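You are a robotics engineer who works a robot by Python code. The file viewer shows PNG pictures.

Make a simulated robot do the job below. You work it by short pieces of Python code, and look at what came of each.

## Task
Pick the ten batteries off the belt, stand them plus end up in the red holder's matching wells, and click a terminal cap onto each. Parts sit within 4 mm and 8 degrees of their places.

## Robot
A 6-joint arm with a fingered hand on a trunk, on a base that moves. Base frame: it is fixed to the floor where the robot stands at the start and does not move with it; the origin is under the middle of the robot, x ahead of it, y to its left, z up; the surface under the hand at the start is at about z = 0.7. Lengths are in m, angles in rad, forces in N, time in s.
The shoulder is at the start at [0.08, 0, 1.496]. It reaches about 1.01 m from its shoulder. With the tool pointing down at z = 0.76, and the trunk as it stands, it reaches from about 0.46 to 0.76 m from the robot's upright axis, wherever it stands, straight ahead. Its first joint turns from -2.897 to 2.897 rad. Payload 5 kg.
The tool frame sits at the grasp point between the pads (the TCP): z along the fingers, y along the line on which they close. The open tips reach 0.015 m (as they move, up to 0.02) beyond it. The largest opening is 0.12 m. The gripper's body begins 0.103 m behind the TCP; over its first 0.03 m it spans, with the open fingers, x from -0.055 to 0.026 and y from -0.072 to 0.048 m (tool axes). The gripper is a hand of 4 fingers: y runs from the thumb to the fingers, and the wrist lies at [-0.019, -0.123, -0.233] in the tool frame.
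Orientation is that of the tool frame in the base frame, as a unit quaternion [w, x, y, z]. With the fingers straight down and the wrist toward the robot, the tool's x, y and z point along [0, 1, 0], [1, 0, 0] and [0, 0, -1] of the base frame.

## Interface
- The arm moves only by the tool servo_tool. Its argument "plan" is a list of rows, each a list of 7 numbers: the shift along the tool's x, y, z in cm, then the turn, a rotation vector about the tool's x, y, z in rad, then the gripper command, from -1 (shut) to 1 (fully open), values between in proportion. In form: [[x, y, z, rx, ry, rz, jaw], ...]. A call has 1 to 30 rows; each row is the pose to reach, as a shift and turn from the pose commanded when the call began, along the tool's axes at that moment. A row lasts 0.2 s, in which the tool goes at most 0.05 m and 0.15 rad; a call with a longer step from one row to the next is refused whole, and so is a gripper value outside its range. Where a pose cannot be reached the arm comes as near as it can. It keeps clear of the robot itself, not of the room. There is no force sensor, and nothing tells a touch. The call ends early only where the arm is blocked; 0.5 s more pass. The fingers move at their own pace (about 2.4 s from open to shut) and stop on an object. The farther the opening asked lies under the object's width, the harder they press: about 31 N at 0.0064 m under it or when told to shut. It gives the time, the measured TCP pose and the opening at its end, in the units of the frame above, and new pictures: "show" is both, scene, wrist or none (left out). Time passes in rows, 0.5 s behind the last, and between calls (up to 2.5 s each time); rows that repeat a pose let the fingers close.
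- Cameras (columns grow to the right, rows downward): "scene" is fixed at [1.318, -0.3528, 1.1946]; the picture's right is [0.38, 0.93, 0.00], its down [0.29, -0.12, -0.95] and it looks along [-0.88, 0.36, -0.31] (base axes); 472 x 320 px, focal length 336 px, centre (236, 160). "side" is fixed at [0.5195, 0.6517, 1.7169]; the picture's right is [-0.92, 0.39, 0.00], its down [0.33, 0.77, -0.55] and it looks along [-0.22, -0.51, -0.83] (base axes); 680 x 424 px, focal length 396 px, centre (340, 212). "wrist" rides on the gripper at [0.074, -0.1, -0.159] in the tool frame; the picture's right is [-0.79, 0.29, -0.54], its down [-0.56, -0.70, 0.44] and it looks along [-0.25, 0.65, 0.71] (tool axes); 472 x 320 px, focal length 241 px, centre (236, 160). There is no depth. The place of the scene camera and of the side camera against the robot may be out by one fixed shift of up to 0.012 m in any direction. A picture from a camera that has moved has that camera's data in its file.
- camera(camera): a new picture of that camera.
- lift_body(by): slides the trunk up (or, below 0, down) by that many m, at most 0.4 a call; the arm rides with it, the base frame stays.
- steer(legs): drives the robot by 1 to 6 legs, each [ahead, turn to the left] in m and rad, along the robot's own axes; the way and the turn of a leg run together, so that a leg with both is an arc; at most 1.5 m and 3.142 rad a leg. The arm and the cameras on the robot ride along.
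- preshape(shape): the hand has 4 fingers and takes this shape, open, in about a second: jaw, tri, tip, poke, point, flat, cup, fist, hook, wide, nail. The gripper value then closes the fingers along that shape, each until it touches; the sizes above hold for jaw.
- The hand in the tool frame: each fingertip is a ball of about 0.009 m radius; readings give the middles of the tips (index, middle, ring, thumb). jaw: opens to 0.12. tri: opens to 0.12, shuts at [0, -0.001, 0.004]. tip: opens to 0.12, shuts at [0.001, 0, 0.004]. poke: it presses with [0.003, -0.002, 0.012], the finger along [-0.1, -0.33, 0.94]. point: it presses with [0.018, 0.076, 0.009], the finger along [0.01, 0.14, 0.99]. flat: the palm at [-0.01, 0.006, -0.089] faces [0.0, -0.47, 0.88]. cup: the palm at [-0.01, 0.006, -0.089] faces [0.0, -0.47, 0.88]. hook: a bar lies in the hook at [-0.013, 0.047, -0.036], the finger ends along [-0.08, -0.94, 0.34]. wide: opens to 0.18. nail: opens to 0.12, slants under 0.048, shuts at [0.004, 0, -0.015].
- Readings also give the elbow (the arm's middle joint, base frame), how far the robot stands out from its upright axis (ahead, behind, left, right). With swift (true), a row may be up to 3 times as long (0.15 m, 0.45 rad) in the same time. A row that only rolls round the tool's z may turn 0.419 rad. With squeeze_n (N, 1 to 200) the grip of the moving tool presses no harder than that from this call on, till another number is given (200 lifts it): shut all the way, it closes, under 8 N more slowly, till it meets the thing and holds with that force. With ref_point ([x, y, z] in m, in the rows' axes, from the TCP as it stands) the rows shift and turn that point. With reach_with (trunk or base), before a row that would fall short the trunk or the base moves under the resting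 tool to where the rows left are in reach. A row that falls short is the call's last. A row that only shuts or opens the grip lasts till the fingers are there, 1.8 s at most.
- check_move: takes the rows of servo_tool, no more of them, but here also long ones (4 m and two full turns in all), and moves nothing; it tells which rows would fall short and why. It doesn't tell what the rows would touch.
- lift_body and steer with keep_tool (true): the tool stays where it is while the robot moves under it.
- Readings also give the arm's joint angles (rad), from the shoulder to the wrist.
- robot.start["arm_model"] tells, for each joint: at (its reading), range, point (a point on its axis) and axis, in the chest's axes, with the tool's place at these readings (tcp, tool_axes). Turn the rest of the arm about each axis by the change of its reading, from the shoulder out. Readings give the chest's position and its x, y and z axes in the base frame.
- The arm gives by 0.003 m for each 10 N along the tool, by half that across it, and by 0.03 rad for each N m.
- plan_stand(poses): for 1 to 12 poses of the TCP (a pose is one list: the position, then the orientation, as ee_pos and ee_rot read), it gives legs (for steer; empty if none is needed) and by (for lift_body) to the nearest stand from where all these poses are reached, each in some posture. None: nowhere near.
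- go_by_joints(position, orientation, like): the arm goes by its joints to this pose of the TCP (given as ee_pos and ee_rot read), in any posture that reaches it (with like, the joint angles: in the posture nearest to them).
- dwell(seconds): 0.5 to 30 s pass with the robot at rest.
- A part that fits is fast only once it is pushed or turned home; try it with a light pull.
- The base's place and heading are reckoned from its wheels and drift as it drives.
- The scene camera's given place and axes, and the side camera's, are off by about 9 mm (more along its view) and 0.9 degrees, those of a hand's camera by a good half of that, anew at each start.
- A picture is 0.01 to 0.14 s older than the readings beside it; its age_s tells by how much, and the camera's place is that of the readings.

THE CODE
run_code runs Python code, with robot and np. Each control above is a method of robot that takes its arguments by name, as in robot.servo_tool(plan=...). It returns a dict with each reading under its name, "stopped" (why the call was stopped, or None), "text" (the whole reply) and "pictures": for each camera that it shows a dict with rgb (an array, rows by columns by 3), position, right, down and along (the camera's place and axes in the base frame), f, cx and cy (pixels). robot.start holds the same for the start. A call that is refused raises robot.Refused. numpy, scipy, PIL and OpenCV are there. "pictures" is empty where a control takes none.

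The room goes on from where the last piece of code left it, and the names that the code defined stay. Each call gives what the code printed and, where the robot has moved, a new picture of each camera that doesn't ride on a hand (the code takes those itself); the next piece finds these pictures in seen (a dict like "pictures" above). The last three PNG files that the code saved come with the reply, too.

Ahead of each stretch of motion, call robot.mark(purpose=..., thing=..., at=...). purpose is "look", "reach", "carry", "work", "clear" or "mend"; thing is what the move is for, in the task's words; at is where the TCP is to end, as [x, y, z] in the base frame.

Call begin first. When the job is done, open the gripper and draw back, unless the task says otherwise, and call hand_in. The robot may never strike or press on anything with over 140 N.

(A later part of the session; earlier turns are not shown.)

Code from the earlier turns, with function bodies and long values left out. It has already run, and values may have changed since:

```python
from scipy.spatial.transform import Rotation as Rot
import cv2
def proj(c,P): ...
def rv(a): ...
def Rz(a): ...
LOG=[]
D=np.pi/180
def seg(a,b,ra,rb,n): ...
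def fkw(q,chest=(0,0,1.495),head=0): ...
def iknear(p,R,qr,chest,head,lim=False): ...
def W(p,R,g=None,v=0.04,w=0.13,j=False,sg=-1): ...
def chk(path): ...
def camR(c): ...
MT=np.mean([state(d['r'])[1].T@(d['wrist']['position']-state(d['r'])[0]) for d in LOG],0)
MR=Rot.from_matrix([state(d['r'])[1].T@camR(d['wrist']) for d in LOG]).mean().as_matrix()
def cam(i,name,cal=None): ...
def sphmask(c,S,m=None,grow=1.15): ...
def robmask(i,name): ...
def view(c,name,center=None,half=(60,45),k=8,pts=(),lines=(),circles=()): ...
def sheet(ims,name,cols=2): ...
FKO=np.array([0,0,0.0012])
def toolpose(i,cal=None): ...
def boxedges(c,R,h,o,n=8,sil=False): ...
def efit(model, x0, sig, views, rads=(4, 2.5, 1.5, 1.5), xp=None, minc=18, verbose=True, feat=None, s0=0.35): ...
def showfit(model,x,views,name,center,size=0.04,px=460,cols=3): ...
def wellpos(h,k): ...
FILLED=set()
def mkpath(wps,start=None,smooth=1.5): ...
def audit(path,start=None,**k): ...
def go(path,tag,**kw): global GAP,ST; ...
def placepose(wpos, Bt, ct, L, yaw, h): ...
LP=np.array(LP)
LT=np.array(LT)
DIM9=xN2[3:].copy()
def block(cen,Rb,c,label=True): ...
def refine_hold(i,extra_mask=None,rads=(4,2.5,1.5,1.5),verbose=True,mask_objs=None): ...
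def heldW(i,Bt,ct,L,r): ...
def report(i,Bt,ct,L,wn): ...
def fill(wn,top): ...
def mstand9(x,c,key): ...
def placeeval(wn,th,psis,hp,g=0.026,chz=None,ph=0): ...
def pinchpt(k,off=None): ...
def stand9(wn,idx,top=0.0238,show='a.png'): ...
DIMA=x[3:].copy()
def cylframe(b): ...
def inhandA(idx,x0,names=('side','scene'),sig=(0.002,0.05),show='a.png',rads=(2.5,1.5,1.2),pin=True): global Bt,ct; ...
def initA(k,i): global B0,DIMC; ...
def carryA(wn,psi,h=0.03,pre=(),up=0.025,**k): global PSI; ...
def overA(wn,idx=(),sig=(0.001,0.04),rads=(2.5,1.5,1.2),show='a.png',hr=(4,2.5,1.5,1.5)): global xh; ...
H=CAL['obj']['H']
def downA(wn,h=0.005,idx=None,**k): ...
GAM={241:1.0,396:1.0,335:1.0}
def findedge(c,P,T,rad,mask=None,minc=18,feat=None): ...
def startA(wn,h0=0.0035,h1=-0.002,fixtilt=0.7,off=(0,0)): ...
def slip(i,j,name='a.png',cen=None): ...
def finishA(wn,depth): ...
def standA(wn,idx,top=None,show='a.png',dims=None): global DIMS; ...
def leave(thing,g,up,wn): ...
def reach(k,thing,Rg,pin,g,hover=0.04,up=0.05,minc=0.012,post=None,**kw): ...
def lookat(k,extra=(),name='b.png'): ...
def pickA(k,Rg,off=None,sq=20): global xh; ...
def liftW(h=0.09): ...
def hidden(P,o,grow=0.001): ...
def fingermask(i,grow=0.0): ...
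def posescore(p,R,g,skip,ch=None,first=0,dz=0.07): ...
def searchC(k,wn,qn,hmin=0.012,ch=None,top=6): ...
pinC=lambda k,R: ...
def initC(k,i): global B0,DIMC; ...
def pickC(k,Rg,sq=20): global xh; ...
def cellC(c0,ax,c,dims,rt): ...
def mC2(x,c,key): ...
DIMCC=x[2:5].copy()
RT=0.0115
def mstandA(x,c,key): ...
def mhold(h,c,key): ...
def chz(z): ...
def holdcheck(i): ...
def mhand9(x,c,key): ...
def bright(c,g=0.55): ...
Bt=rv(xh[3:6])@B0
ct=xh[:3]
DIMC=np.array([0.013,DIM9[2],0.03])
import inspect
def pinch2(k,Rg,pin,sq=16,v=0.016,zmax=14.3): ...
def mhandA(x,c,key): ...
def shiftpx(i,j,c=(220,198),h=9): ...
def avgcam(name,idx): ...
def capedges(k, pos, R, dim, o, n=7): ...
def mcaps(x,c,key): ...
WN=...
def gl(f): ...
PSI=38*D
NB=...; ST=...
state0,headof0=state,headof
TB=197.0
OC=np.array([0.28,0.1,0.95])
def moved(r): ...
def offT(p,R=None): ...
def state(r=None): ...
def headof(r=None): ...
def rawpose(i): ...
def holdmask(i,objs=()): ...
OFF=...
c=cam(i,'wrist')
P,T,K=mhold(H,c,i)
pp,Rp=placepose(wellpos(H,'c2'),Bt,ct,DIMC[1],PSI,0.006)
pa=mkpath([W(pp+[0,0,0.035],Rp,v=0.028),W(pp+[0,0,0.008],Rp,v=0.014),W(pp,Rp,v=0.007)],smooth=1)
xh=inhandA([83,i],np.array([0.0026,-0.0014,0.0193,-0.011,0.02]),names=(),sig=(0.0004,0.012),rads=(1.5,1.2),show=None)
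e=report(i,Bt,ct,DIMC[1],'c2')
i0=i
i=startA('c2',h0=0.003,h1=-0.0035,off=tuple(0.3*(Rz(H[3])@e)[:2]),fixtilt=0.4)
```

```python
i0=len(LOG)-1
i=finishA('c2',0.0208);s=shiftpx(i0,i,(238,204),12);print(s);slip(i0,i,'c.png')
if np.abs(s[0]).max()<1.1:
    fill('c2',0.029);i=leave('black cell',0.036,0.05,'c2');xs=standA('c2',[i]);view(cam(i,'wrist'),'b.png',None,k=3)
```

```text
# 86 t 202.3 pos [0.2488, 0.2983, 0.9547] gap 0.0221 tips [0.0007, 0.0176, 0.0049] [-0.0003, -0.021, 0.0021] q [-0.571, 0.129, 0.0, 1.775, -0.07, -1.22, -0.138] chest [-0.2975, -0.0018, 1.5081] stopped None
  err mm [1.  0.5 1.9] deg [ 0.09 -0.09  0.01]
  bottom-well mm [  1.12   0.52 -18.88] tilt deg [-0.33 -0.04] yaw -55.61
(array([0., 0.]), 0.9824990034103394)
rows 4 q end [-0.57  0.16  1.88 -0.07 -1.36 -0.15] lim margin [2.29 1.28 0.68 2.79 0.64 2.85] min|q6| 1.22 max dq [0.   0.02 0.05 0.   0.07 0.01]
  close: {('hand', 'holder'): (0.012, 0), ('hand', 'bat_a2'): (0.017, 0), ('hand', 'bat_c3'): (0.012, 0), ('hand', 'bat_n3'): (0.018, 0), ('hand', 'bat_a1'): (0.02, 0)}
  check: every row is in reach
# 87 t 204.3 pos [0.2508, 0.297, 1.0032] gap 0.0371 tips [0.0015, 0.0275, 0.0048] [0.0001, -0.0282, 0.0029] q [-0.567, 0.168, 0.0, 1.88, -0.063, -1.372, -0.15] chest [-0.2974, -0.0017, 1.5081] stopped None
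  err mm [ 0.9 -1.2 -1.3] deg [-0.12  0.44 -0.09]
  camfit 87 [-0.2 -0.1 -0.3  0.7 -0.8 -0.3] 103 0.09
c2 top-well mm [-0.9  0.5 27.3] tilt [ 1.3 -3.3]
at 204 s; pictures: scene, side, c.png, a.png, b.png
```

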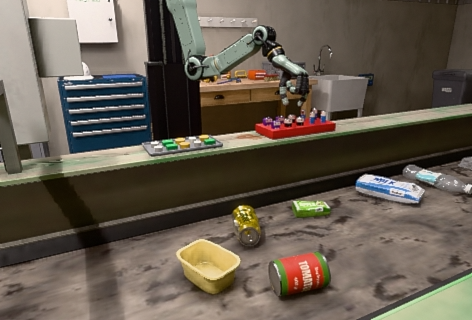

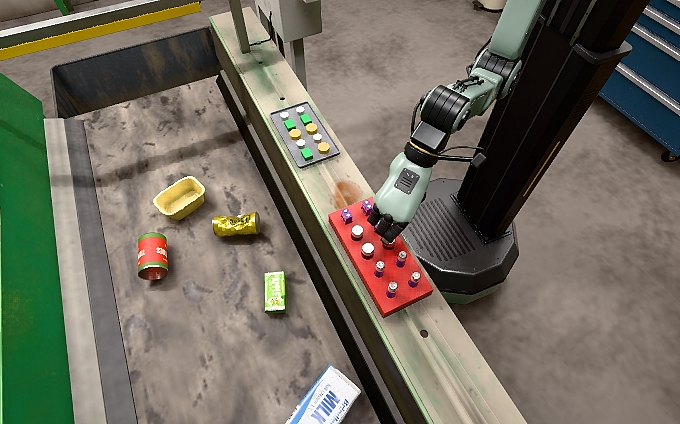

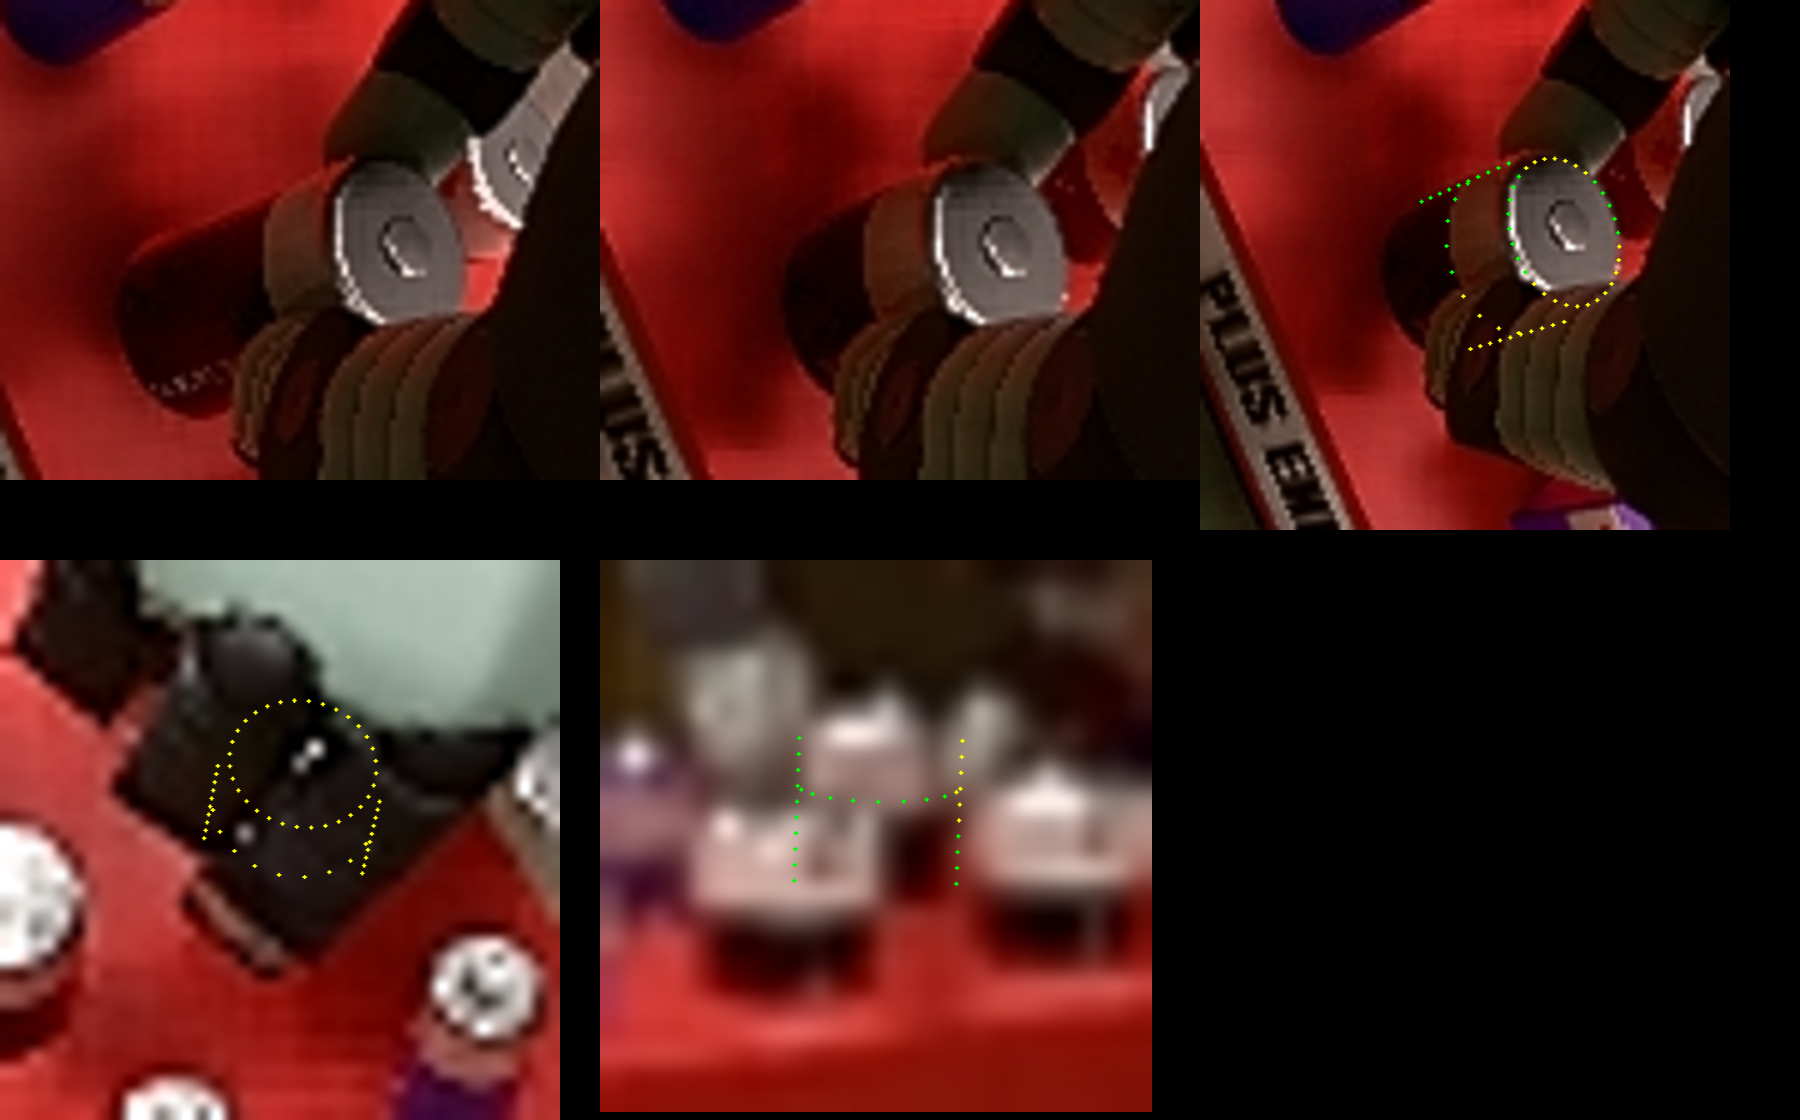

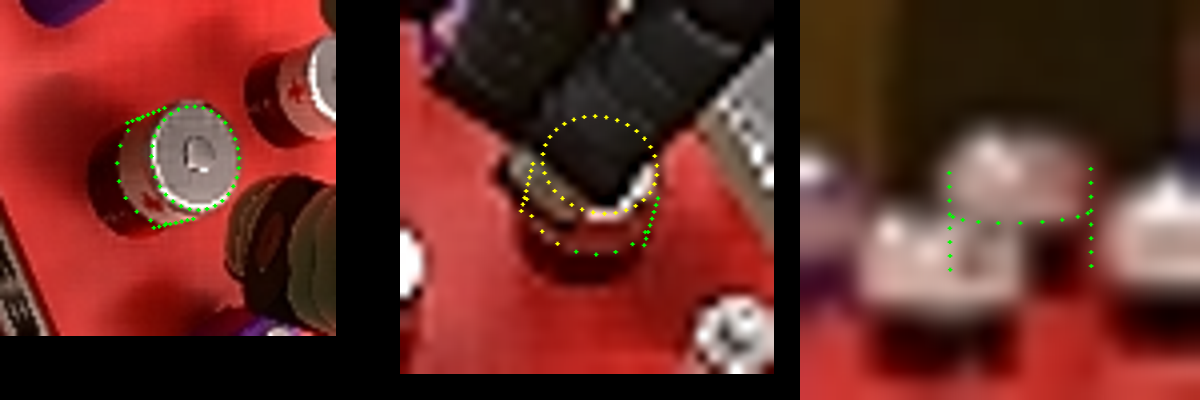

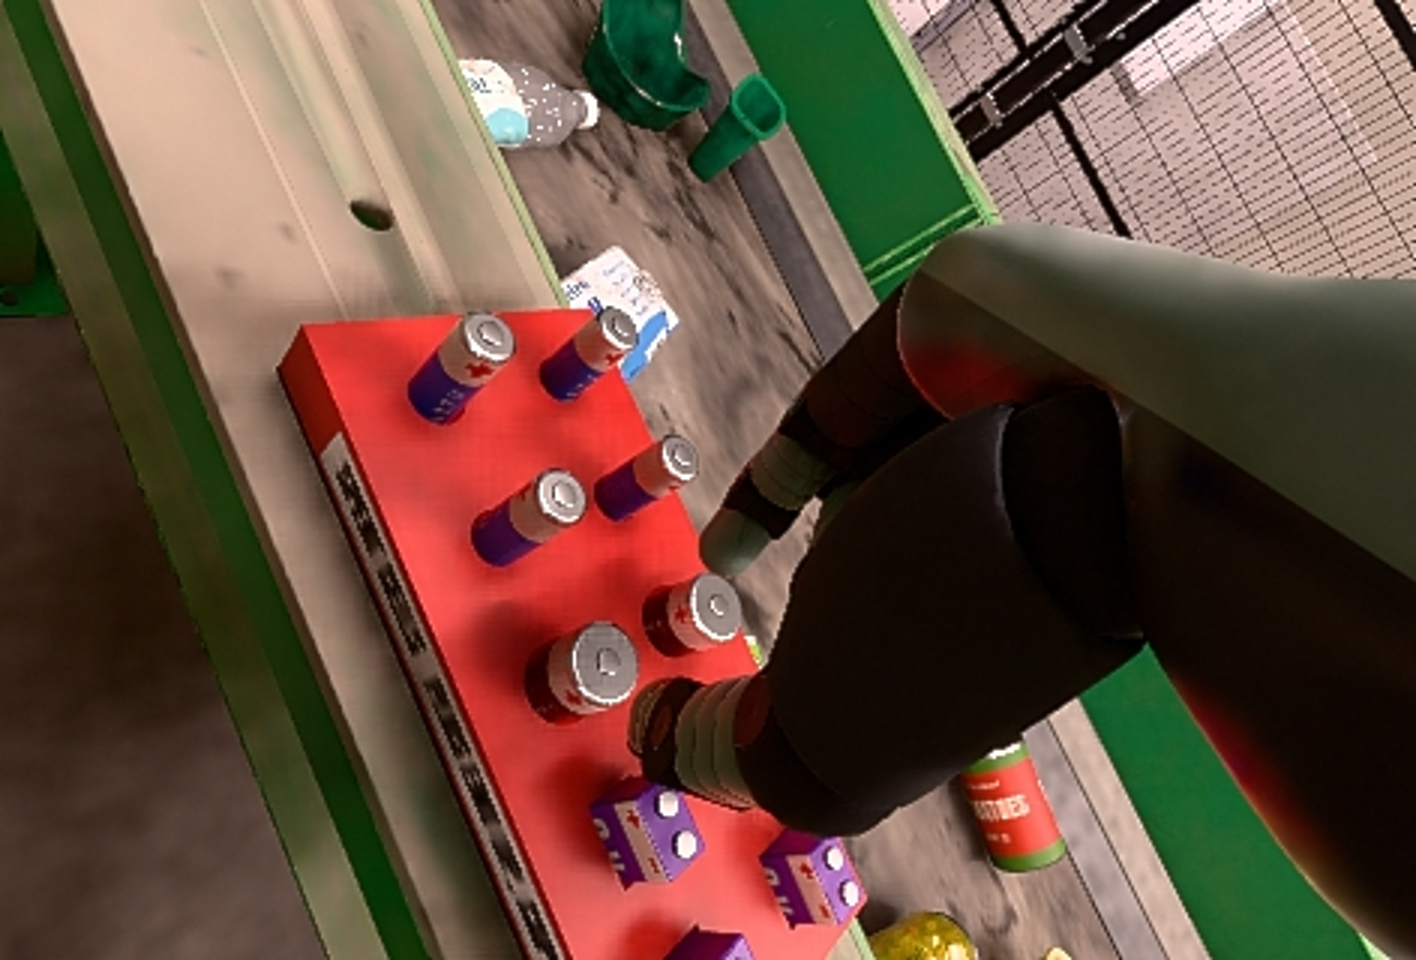

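```python
np.set_printoptions(linewidth=200,suppress=True)
DAT=[]
for i in range(2,len(LOG)):
    if 'tgt' not in LOG[i]: continue
    pt,Rt,_=LOG[i]['tgt'];p0,R0_=toolpose(i-1);p1,R1_=toolpose(i);ch=state(LOG[i]['r'])[2];hd=headof(LOG[i]['r']);qq=state(LOG[i]['r'])[3]
    if np.linalg.norm(pt-p0)>0.1: continue
    try: qa,qb,qc=[iknear(a,b,qq,ch,hd) for a,b in((p0,R0_),(pt,Rt),(p1,R1_))]
    except Exception as e_: continue
    DAT.append((i,qb-qa,qc-qb,pt-p0,p1-pt))
    print(i,LOG[i]['tag'].ljust(8),'dq',((qb-qa)*1000).round(0).astype(int),'eq',((qc-qb)*1000).round(1),'dp',((pt-p0)*1000).round(1),'ep',((p1-pt)*1000).round(1))
```

```text
5 N1grip   dq [   4   69 -238  220  129 -261] eq [-0.1 -2.2  2.  -1.3  2.2 -1. ] dp [ -0.8  -2.4 -32.2] ep [-0.5 -0.4 -0.7]
6 N1grip2  dq [ -61  -41  143 -373   -6  234] eq [-0.4  2.2 -0.4 -3.7 -6.2  6. ] dp [-0.3 -0.7  0.1] ep [-0.   0.6  0.5]
10 N1c3     dq [  -5   26 -178 -217   40  244] eq [ -9.9   1.5   2.8  12.9 -13.1 -12.1] dp [ -1.1  -2.5 -55.8] ep [-0.2  0.2  0.1]
11 N1in     dq [  10   20  -84 -102   19  120] eq [ 19.4  -3.3   3.4   3.1  23.8 -12. ] dp [  0.2  -0.2 -25.1] ep [ 0.1 -0.6  0.1]
12 N1out    dq [  -1  -40  161  186  -21 -220] eq [-1.   1.  -0.8  3.   0.2 -0.4] dp [-0.  -0.1 49.9] ep [-0.3  0.6 -0.6]
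14 N2grip   dq [  -4   62 -208  150  103 -175] eq [ -0.5  -4.   16.2 -22.8 -14.1  23.8] dp [ -3.4   2.1 -36.3] ep [-0.8  0.3  2. ]
17 n2near   dq [106   2 -77  28 157 -74] eq [ -8.9   1.2  -1.9  -1.2 -10.3   7.3] dp [ -0.7   0.4 -32.6] ep [-0.3 -0.4 -0.9]
18 n2in     dq [  1  17 -68 -31  20  55] eq [10.9  0.3 -0.9 -0.4  8.9 -8.6] dp [ -0.2   0.1 -22.5] ep [ 1.  -0.1  0.1]
19 N2out    dq [  -2  -27  139   74  -49 -124] eq [-7.   0.7  1.8  2.  -6.6  1.1] dp [-0.  -0.1 44.9] ep [-0.8  0.4  0.2]
21 A3down   dq [   1  151 -463  236  212 -329] eq [ -0.8  -8.7  22.4 -14.1  -7.3  20.5] dp [ -1.1   0.6 -61. ] ep [0.2 0.4 1.7]
22 A3grip   dq [  0  -9  25 -16 -10  20] eq [ -0.8   8.1 -25.7  20.1  11.8 -25. ] dp [-0.1  0.1  1.9] ep [-0.4  0.8 -2.7]
25 a2near   dq [-17   9 -78 -46   4  50] eq [-4.4 -1.1  1.9  2.  -5.4  4.9] dp [ -2.6   1.  -26.7] ep [-1.3 -0.5 -0.5]
26 a2start  dq [  7  -1 -21 -19  19  34] eq [-1.3  1.7 -1.3 -2.9 -2.2 -1.7] dp [ 1.3  0.4 -6.2] ep [0.2 0.4 0.5]
27 a2in     dq [  1   0 -51 -39  22  66] eq [ 3.2  0.6  2.8  9.8  1.  -6.9] dp [ -0.2  -0.5 -17.5] ep [ 0.2  0.2 -0.1]
28 a2out    dq [   0   -1  161  115  -71 -185] eq [ 3.1 -0.1  3.8  6.1  1.3 -7.3] dp [ 0.  0. 55.] ep [ 0.4 -0.   1. ]
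30 A4grip   dq [   5   71 -240  -85  148  112] eq [-1.  -0.8  3.9  7.5 -1.2 -7.7] dp [  0.6  -0.1 -39.8] ep [-0.7  1.3  0.6]
32 a4near   dq [ -17    0 -154 -187   18  215] eq [ 0.5 -0.2  0.6  1.3 -2.3  4.9] dp [ -0.5  -1.  -28.6] ep [ 0.3 -0.6 -0.3]
33 a4start  dq [ -6   7 -31 -15  -7  -9] eq [ 3.7  1.2  3.6  8.7  3.5 -9.4] dp [-0.9  0.5 -6.1] ep [0.8 0.7 0.2]
34 a4in     dq [ -4   8 -62 -34  -3  58] eq [-2.6 -1.1 -1.8 -2.6 -1.   2.3] dp [ -1.   -0.4 -17.2] ep [-0.8 -0.3 -0.6]
35 a4out    dq [   0  -17  177   84  -10 -180] eq [ 4.2 -1.5  6.   6.6  2.7 -6.5] dp [-0.  0. 55.] ep [ 1.2 -0.6  0.7]
37 C2grip   dq [   2   53 -219  -11  123 -104] eq [ 0.3 -1.4  3.1 -0.4 -3.7 -8.6] dp [ -0.9  -1.4 -44.5] ep [-0.4 -0.4  0.3]
39 c3near   dq [   4  -49 -104   -1  105  -73] eq [ 1.9  0.2  3.  -2.9  1.1  3.2] dp [ -1.7  -2.2 -47.3] ep [ 1.5 -0.5  1. ]
40 c3start  dq [-12   1 -17 -16   1   6] eq [-5.6 -1.5 -0.3 -4.   2.6  1.5] dp [-1.7  0.2 -7.9] ep [-1.2  0.7 -0.9]
41 c3in     dq [  3 -10 -41   2  39 -28] eq [-0.5 -2.4  4.3 -0.4  0.7  0.1] dp [  1.2  -0.5 -16.4] ep [-0.6 -0.2  0.8]
42 c3out    dq [   0   45  101    1 -124   77] eq [-0.9  0.6  0.3 -2.5  1.6  0.9] dp [-0. -0. 45.] ep [0.7 0.3 0.2]
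44 C1grip   dq [   5   22 -154  -21  103   93] eq [-0.2  1.   1.1  3.4 -7.3 -1.2] dp [ -0.2  -2.  -42.4] ep [-0.9  0.5  0.4]
46 c1near   dq [ 18 -61 -95  46 130  96] eq [  4.3   0.3   3.1   7.3  -3.1 -10. ] dp [  2.2   1.  -46.4] ep [-0.5 -0.7  0.2]
47 c1start  dq [ -2  -9 -17   0  24  19] eq [-3.5 -2.7 -5.  -4.7  8.1  7.2] dp [ 0.5  0.7 -7.2] ep [ 0.4  0.5 -1.6]
48 c1in     dq [  1 -17 -34   7  39  30] eq [ 0.5  4.1 -1.4  4.6 -3.   1.4] dp [ -0.5  -0.6 -15.7] ep [-0.4  1.8  0.1]
49 c1out    dq [   0   53   99  -17 -121  -93] eq [-4.9 -6.1  4.7 -2.3  1.3  5. ] dp [-0.  0. 45.] ep [-1.6 -1.1  0. ]
52 N3grip   dq [  -2   65 -219    9  131   85] eq [-0.1 -0.5  0.5 -0.4 -3.  -1.3] dp [ -1.5   0.3 -29.8] ep [-0.6 -0.7  0.1]
54 n3near   dq [  6   0 -94 -29  29  71] eq [-0.1  1.8 -3.6 -0.9  0.2  9.3] dp [  0.3   2.5 -29.1] ep [-0.4  0.6 -1.2]
55 n3start  dq [ -1  -1 -19  -6   2  17] eq [  1.    3.5   3.3   5.7  -2.2 -16.7] dp [ 0.3 -0.8 -6.3] ep [-0.2  0.5  0.9]
56 n3in     dq [ -2   1 -54 -18   7  59] eq [ 8.5  3.6 -4.5 -2.6  6.8  1.2] dp [  0.1  -0.5 -17.7] ep [ 0.8  1.2 -0.4]
57 n3out    dq [   0   -2  132   34  -21 -133] eq [-2.3 -3.7  2.2  1.3  0.   3.8] dp [ 0. -0. 45.] ep [-0.2 -0.8 -0.2]
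59 A2grip   dq [   1   71 -239   63  133 -124] eq [ -0.9 -11.3  30.7  -7.1 -11.7  16.7] dp [ -0.3  -0.9 -34. ] ep [0.7 0.3 2.9]
60 A2open   dq [   7  101  113    1 -476 -595] eq [ -0.8   4.  -11.5  -0.5   1.3  -9.6] dp [-0.3  1.5 97.2] ep [-0.2  0.6 -1.3]
62 A2low    dq [  -2   52 -224   20  182    8] eq [ 0.7 -0.6  2.2  1.5 -1.4  1. ] dp [  3.3  -2.4 -39.1] ep [ 0.1 -0.1  0.5]
63 A2grip   dq [0 0 0 0 0 0] eq [ 0.2  1.3 -4.1  0.5  2.  -2. ] dp [0. 0. 0.] ep [-0.1 -0.1 -0.5]
66 a3near   dq [  4   1 -53  30   5 -13] eq [ 3.4  3.1 -4.  -0.9  1.3  2.7] dp [  1.6   0.3 -26.2] ep [ 0.9  1.  -0.3]
67 a3start  dq [ -3   0 -16   3  -5  14] eq [ 0.3 -4.   3.9  0.5  1.3 -2.1] dp [-0.8 -1.  -7.4] ep [ 0.5 -1.4  0. ]
68 a3in     dq [ -1   9 -57 -11  -6  50] eq [-2.2  3.  -5.5 -3.2 -3.2  1. ] dp [ -0.7   1.1 -17. ] ep [-0.9  0.7 -0.1]
69 a3out    dq [   0  -12  173   42   14 -166] eq [ 3.1 -1.1  4.9  6.9  4.  -3.7] dp [ 0.  0. 55.] ep [ 1.   0.2 -0.1]
71 A1low    dq [  13   48 -199   19  169  -22] eq [ 1.9  2.6 -1.9 10.2 -1.9 -8.3] dp [ -1.4  -2.4 -35.1] ep [ 0.4 -0.8  0.4]
72 A1grip   dq [0 0 0 0 0 0] eq [ 0.2 -1.8  2.7  1.9 -1.2 -1.9] dp [0. 0. 0.] ep [-0.5  0.2 -0.2]
74 a1near   dq [ 12 -10 -66  45  15  51] eq [ 0.3  1.2 -4.8 -0.5  6.6  2.7] dp [  0.2   0.2 -31.1] ep [ 0.   2.  -0.5]
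75 a1start  dq [ 2 -8 -9 13 10 26] eq [-0.2  3.2  1.4 -1.1 -3.3 -8.9] dp [ 0.1 -0.8 -6.5] ep [-0.3  0.6  1. ]
76 a1mid    dq [  0  -4 -12   4   6  15] eq [-3.1 -2.8  2.  -0.7 -2.3  4.4] dp [ 0.  -0.3 -5. ] ep [-0.6 -1.2  0. ]
77 a1in     dq [  6 -10 -28  18  23  45] eq [-1.7  6.5 -8.2 -3.5 -7.2  5.3] dp [  1.1   0.2 -13.1] ep [-0.3  0.8 -0.4]
78 a1out    dq [   0   40  133  -52  -67 -167] eq [ 0.4  0.6  2.8  1.3 -3.2 -5.5] dp [ 0. -0. 55.] ep [-0.2 -0.5  0.2]
80 C3grip   dq [   3   65 -227  -35  160   38] eq [ 0.1  4.2 -4.9  4.9 -0.6  0.5] dp [ -0.3  -3.8 -33.6] ep [0.6 1.  0.8]
84 c2near   dq [   5  -53 -170    1  205   10] eq [-2.3  1.  -1.4 -1.6 -2.2  4.8] dp [  5.3   1.3 -77.9] ep [-0.7  0.8 -0.4]
85 c2start  dq [  4  -4 -22   5  22   0] eq [ 1.8 -4.5  0.  -1.1  9.9 -2.5] dp [ 0.4 -0.5 -9.5] ep [ 0.6 -1.2 -1.2]
86 c2in     dq [  1  -4 -40   5  36   4] eq [ 0.6  2.4  1.9  0.9 -2.1 -0.7] dp [ -0.3   1.  -16.1] ep [1.  0.5 1.9]
87 c2out    dq [   0   35  107    3 -142  -10] eq [ 2.2  3.7 -5.   2.8 -6.2  0.1] dp [ 0. -0. 50.] ep [ 0.2 -0.5 -1. ]
at 204 s; pictures: none, as the robot has not moved
```

```python
OFF[3:]+=[-0.0005,0.0004,-0.0001]
for i in range(NB,len(LOG)):
    refine_hold(i,mask_objs=heldW(i,Bt,ct,DIMC[1],DIMC[0]+0.004) if i<87 else None)
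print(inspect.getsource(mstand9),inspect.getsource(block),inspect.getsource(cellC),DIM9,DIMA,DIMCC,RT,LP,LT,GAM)
view(cam(87,'wrist'),'a.png',(205,215),(85,105),8)
```

```text
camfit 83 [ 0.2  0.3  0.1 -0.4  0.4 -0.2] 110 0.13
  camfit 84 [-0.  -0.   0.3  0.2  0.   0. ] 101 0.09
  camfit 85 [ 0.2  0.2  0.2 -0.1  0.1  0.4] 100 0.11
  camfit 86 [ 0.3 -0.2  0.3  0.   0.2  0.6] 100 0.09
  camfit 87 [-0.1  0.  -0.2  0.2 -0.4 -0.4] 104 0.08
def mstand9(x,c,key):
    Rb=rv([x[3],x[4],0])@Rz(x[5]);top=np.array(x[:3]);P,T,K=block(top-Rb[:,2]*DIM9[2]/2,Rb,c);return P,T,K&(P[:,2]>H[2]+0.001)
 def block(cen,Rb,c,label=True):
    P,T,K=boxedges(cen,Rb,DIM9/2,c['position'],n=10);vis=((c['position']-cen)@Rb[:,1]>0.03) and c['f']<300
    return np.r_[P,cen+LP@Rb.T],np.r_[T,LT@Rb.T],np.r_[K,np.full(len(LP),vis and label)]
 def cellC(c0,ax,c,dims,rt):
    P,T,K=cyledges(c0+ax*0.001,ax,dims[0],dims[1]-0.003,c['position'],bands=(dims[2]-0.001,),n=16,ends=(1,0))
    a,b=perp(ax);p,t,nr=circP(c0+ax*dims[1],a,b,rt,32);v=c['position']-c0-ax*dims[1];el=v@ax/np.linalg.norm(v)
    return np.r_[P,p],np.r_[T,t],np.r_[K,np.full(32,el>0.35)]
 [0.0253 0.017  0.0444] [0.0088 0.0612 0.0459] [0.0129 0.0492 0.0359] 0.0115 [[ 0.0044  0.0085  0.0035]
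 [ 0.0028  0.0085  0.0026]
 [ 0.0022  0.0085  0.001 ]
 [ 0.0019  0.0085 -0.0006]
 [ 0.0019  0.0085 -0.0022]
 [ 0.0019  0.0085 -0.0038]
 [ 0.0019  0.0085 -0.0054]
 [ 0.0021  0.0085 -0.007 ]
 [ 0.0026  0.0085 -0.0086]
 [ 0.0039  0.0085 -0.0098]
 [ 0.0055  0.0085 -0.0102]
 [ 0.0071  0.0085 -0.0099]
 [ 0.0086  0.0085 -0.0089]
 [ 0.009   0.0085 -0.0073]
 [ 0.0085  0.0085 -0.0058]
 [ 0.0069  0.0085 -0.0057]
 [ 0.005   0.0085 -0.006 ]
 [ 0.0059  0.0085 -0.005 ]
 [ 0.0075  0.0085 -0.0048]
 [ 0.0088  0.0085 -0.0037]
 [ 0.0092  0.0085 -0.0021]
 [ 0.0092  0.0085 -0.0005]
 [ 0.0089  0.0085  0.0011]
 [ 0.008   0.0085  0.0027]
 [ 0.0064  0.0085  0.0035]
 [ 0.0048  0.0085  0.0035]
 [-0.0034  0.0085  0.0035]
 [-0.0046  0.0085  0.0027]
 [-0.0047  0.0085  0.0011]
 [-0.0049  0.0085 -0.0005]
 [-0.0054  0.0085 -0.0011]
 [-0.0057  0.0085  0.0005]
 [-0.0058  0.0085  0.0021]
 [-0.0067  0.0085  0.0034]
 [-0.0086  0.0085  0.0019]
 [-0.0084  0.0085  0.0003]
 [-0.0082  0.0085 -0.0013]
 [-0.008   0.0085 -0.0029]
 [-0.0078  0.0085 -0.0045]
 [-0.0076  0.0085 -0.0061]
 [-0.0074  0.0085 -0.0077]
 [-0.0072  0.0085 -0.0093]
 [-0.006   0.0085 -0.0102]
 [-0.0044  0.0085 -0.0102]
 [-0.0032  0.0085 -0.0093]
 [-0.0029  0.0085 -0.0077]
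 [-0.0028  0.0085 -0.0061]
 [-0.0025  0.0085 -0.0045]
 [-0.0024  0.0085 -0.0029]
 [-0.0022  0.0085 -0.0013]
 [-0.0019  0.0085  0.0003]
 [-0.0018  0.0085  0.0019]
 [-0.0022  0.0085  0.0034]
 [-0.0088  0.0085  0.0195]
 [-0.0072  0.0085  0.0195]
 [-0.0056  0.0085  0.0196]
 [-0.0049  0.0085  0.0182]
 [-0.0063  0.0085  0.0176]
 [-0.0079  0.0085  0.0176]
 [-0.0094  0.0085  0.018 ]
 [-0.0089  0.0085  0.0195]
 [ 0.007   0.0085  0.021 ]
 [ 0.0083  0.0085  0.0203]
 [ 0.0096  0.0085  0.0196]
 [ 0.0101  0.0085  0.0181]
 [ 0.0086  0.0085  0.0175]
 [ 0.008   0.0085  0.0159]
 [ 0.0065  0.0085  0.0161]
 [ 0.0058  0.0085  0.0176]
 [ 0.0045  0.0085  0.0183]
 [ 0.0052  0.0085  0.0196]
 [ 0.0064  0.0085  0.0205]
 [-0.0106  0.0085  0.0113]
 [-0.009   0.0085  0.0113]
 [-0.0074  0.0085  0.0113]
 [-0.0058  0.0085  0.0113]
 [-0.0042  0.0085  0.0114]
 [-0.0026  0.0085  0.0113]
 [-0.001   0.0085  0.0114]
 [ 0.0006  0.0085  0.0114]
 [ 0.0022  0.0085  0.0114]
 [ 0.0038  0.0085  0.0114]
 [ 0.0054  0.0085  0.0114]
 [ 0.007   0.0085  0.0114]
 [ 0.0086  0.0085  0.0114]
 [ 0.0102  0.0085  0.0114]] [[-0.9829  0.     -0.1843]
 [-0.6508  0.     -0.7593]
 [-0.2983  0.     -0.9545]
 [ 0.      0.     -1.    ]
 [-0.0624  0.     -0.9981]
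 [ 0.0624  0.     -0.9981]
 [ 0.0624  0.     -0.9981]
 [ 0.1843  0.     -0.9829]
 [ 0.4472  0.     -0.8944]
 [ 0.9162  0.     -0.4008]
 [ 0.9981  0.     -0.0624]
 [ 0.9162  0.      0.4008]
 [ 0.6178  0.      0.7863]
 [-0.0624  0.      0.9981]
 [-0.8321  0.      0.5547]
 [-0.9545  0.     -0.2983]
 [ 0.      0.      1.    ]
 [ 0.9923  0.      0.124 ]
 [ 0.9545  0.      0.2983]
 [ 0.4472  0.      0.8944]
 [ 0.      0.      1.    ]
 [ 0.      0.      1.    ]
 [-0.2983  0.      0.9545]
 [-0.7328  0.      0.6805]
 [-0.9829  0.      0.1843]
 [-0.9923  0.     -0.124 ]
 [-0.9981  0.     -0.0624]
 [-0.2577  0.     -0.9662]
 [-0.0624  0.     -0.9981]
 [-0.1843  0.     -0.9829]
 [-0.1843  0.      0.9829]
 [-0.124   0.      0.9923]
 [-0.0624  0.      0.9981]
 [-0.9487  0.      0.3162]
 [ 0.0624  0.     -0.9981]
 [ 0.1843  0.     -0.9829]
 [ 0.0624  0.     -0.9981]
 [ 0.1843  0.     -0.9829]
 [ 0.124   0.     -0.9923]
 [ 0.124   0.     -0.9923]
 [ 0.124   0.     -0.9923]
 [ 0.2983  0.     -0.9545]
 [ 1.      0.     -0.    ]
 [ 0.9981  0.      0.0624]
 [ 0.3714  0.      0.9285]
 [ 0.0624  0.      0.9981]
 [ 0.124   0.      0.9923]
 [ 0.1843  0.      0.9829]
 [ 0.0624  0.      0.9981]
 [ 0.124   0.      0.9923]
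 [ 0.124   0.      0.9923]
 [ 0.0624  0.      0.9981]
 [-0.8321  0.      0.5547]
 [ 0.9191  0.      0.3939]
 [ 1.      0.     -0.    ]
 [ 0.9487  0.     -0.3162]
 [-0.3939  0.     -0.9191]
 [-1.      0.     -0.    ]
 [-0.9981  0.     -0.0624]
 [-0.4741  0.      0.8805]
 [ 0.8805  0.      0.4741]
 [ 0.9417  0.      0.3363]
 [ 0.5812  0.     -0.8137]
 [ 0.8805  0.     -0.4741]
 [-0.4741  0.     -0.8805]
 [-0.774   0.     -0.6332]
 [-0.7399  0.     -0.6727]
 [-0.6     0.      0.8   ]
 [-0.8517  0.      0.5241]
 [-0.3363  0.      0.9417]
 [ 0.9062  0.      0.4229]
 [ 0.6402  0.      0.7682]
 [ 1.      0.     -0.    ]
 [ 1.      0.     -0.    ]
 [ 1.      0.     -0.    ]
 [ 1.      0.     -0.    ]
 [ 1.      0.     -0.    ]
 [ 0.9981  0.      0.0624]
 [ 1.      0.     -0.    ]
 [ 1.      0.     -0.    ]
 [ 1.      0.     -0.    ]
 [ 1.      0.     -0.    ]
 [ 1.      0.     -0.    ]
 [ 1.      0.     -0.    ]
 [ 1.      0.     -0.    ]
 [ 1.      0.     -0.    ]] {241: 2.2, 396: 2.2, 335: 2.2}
at 204 s; pictures: a.png
```

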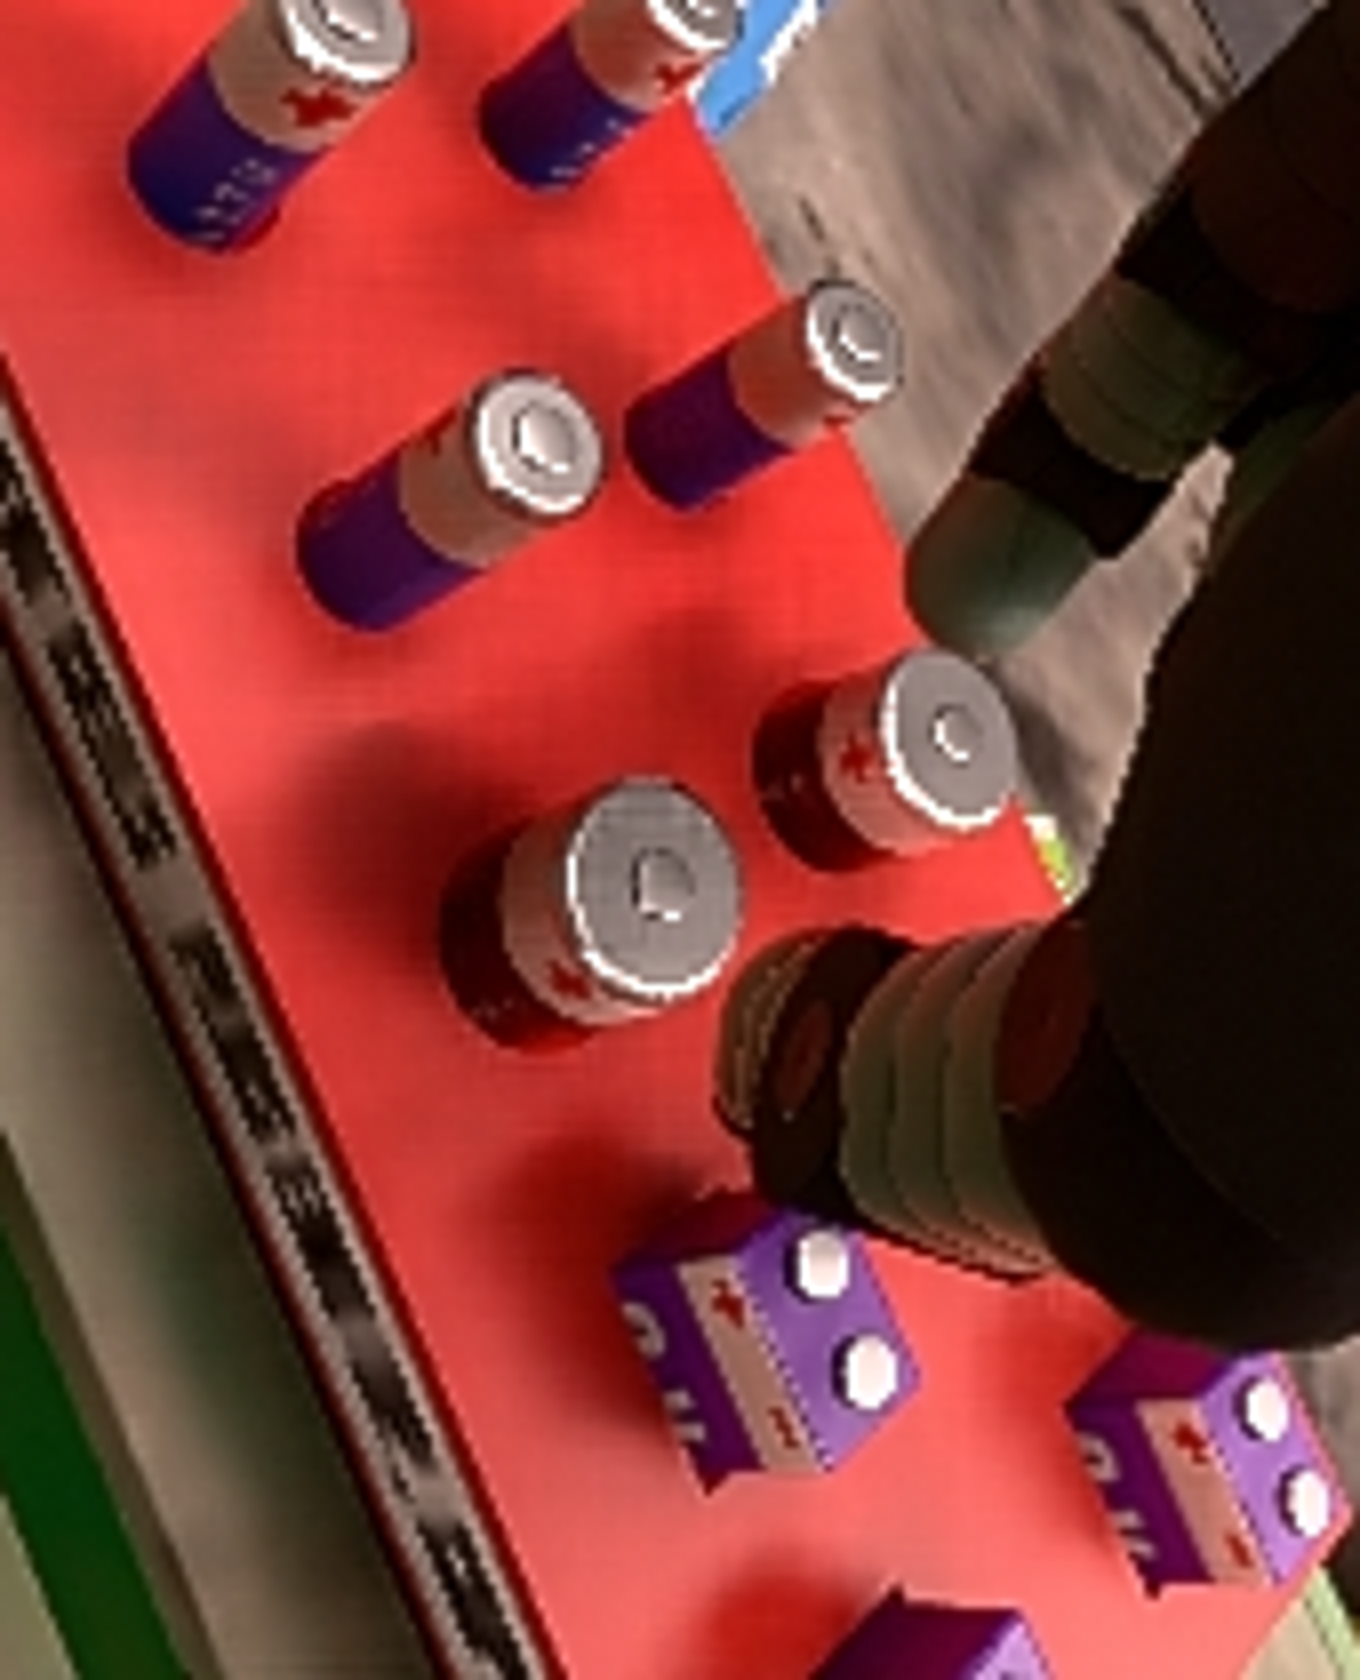

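```python
SINCE={'n1':12,'n2':19,'a2':28,'a4':35,'c3':42,'c1':49,'n3':57,'a3':69,'a1':78,'c2':87}
BTOP={'n':0.0235,'a':0.0409,'c':0.0272};BP={k:np.r_[wellpos(H,k)+[0,0,BTOP[k[0]]],0,0,H[3]+np.pi/2] for k in WN};CAPPED={}
HELD={}  # index -> spheres of the held thing
for i in range(83,87): HELD[i]=heldW(i,Bt,ct,DIMC[1],DIMC[0]+0.002)
def batsph(k):
    w=wellpos(H,k);t=BP[k][:3];r_={'a':0.0095,'c':0.0135,'n':0.0095}[k[0]];y=Rz(H[3])[:,1]
    S=seg(w,t-[0,0,r_*0.35],r_,r_,5) if k[0]!='n' else seg(w+y*0.006,t+y*0.006,r_,r_,4)+seg(w-y*0.006,t-y*0.006,r_,r_,4)
    if k in CAPPED: S+=[np.r_[t+[0,0,-0.001],{'a':0.0138,'c':0.0175,'n':0.02}[k[0]]]]
    return S
def batmask(i,wn,name='wrist'):
    c=cam(i,name);mk=fingermask(i,0.001) if name=='wrist' else robmask(i,name);d0=np.linalg.norm(BP[wn][:3]-c['position']);S=[]
    for k in WN:
        if k!=wn and SINCE[k]<=i and np.linalg.norm(BP[k][:3]-c['position'])<d0: S+=batsph(k)
    if i in HELD: S+=list(HELD[i])
    h,w=mk.shape
    for s_ in S:
        z=(s_[:3]-c['position'])@c['along']
        if z>0.02: u=proj(c,s_[:3]);cv2.circle(mk,(int(u[0]),int(u[1])),int(c['f']*s_[3]/z*np.linalg.norm(s_[:3]-c['position'])/z+1),255,-1)
    return mk
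def mbat(wn):
    def m(x,c,key):
        global DIMS
        if wn[0]=='n':
            Rb=rv([x[3],x[4],0])@Rz(x[5]);P,T,K=boxedges(np.array(x[:3])-Rb[:,2]*DIM9[2]/2,Rb,DIM9/2,c['position'],n=12);return P,T,K&(P[:,2]>H[2]+0.003)&~hidden(P,c['position'])
        DIMS=DIMA if wn[0]=='a' else DIMCC;P,T,K=mstandA(x,c,key);return P,T,K&~hidden(P,c['position'])
    return m
def fitbat(wn,idx,side=True,show=None,zs=0.0003,x0=None,store=True,rads=(2.5,1.5,1.2)):
    m=mbat(wn);vs=[];x0=BP[wn].copy() if x0 is None else x0
    for i in idx:
        c=cam(i,'wrist');d=x0[:3]-c['position']
        if d@c['along']<0.05 or np.linalg.norm(d)>0.36: continue
        u=proj(c,x0[:3]);mk=batmask(i,wn)
        if 5<u[0]<467 and 5<u[1]<315 and mk[int(u[1]),int(u[0])]==0: vs.append((c,mk,i))
    if side: vs+=[(cam(i,'side'),batmask(i,wn,'side'),i) for i in ([max(79,SINCE[wn])] if side is True else side)]
    xp=x0.copy();xp[2]=H[2]+BTOP[wn[0]];xp[3:5]=0
    x=efit(m,x0,[0.0015,0.0015,zs,0.006,0.006,0.04],vs,rads=rads,minc=10,verbose=False,xp=xp)
    res=[np.median(np.abs(((proj(c,m(x,c,k)[0][ok])-e)*nn).sum(1))) if ok.sum() else 0 for (c,mk,k),(e,nn,ok) in zip(vs,efit.obs)]
    print(wn,'top-well mm',((Rz(H[3]).T@(x[:3]-wellpos(H,wn)))*1000).round(2),'tilt',(x[3:5]/D).round(1),'yaw',round((x[5]-H[3])/D-90,1),'sd',(efit.sd[:3]*1000).round(2),[(v[2],int(o[2].sum()),round(float(r_),2)) for v,o,r_ in zip(vs,efit.obs,res)])
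    if store: BP[wn]=x
    return showfit(m,x,vs[:3],None,x[:3]-[0,0,0.008],px=300,size=0.028) if show else x
ims=[]
for wn in WN:
    idx=[i for i in (83,84,87) if i>=SINCE[wn]]
    im=fitbat(wn,idx,show=True,zs=0.001);ims+=im[:2]
sheet(ims,'a.png',5)
```

```text
n1 top-well mm [ 0.04  0.41 22.62] tilt [ 0.4 -0.1] yaw -0.1 sd [0.13 0.11 0.15] [(83, 63, 0.28), (84, 42, 0.31), (87, 46, 0.42), (79, 63, 0.21)]
c1 top-well mm [-0.86 -0.51 25.98] tilt [-0.  -0.2] yaw 0.0 sd [0.2  0.15 0.28] [(83, 42, 0.38), (79, 57, 0.44)]
c3 top-well mm [-0.92 -0.95 26.69] tilt [ 0.1 -0. ] yaw 0.0 sd [0.18 0.11 0.19] [(84, 8, 0.71), (87, 57, 0.46), (79, 57, 0.3)]
a2 top-well mm [-0.82  0.38 40.85] tilt [-0.3  0.2] yaw 0.0 sd [0.19 0.09 0.19] [(83, 47, 0.3), (84, 47, 0.19), (87, 47, 0.24), (79, 47, 0.43)]
a4 top-well mm [-1.03 -0.33 40.93] tilt [0.  0.2] yaw 0.0 sd [0.18 0.11 0.18] [(83, 47, 0.22), (84, 47, 0.19), (87, 47, 0.19), (79, 47, 0.44)]
n2 top-well mm [-0.73  0.96 23.34] tilt [-0.1 -0.1] yaw 0.1 sd [0.36 0.59 0.91] [(79, 63, 0.23)]
n3 top-well mm [ 0.11  0.33 22.56] tilt [ 0.8 -0.1] yaw 0.5 sd [0.15 0.08 0.21] [(83, 63, 0.15), (84, 58, 0.27), (87, 60, 0.12), (79, 63, 0.59)]
c2 top-well mm [-1.04  0.86 27.63] tilt [ 0.1 -0.3] yaw 0.0 sd [0.31 0.09 0.43] [(87, 57, 0.32), (87, 12, 0.84)]
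a1 top-well mm [-1.25 -0.67 40.79] tilt [-0.3  0.3] yaw 0.0 sd [0.16 0.09 0.21] [(83, 47, 0.36), (84, 47, 0.31), (87, 47, 0.36), (79, 47, 0.28)]
a3 top-well mm [-1.01  1.2  40.63] tilt [-0.5  0.2] yaw 0.0 sd [0.16 0.13 0.21] [(83, 47, 0.39), (84, 47, 0.29), (87, 47, 0.35), (79, 47, 0.36)]
at 204 s; pictures: a.png
```

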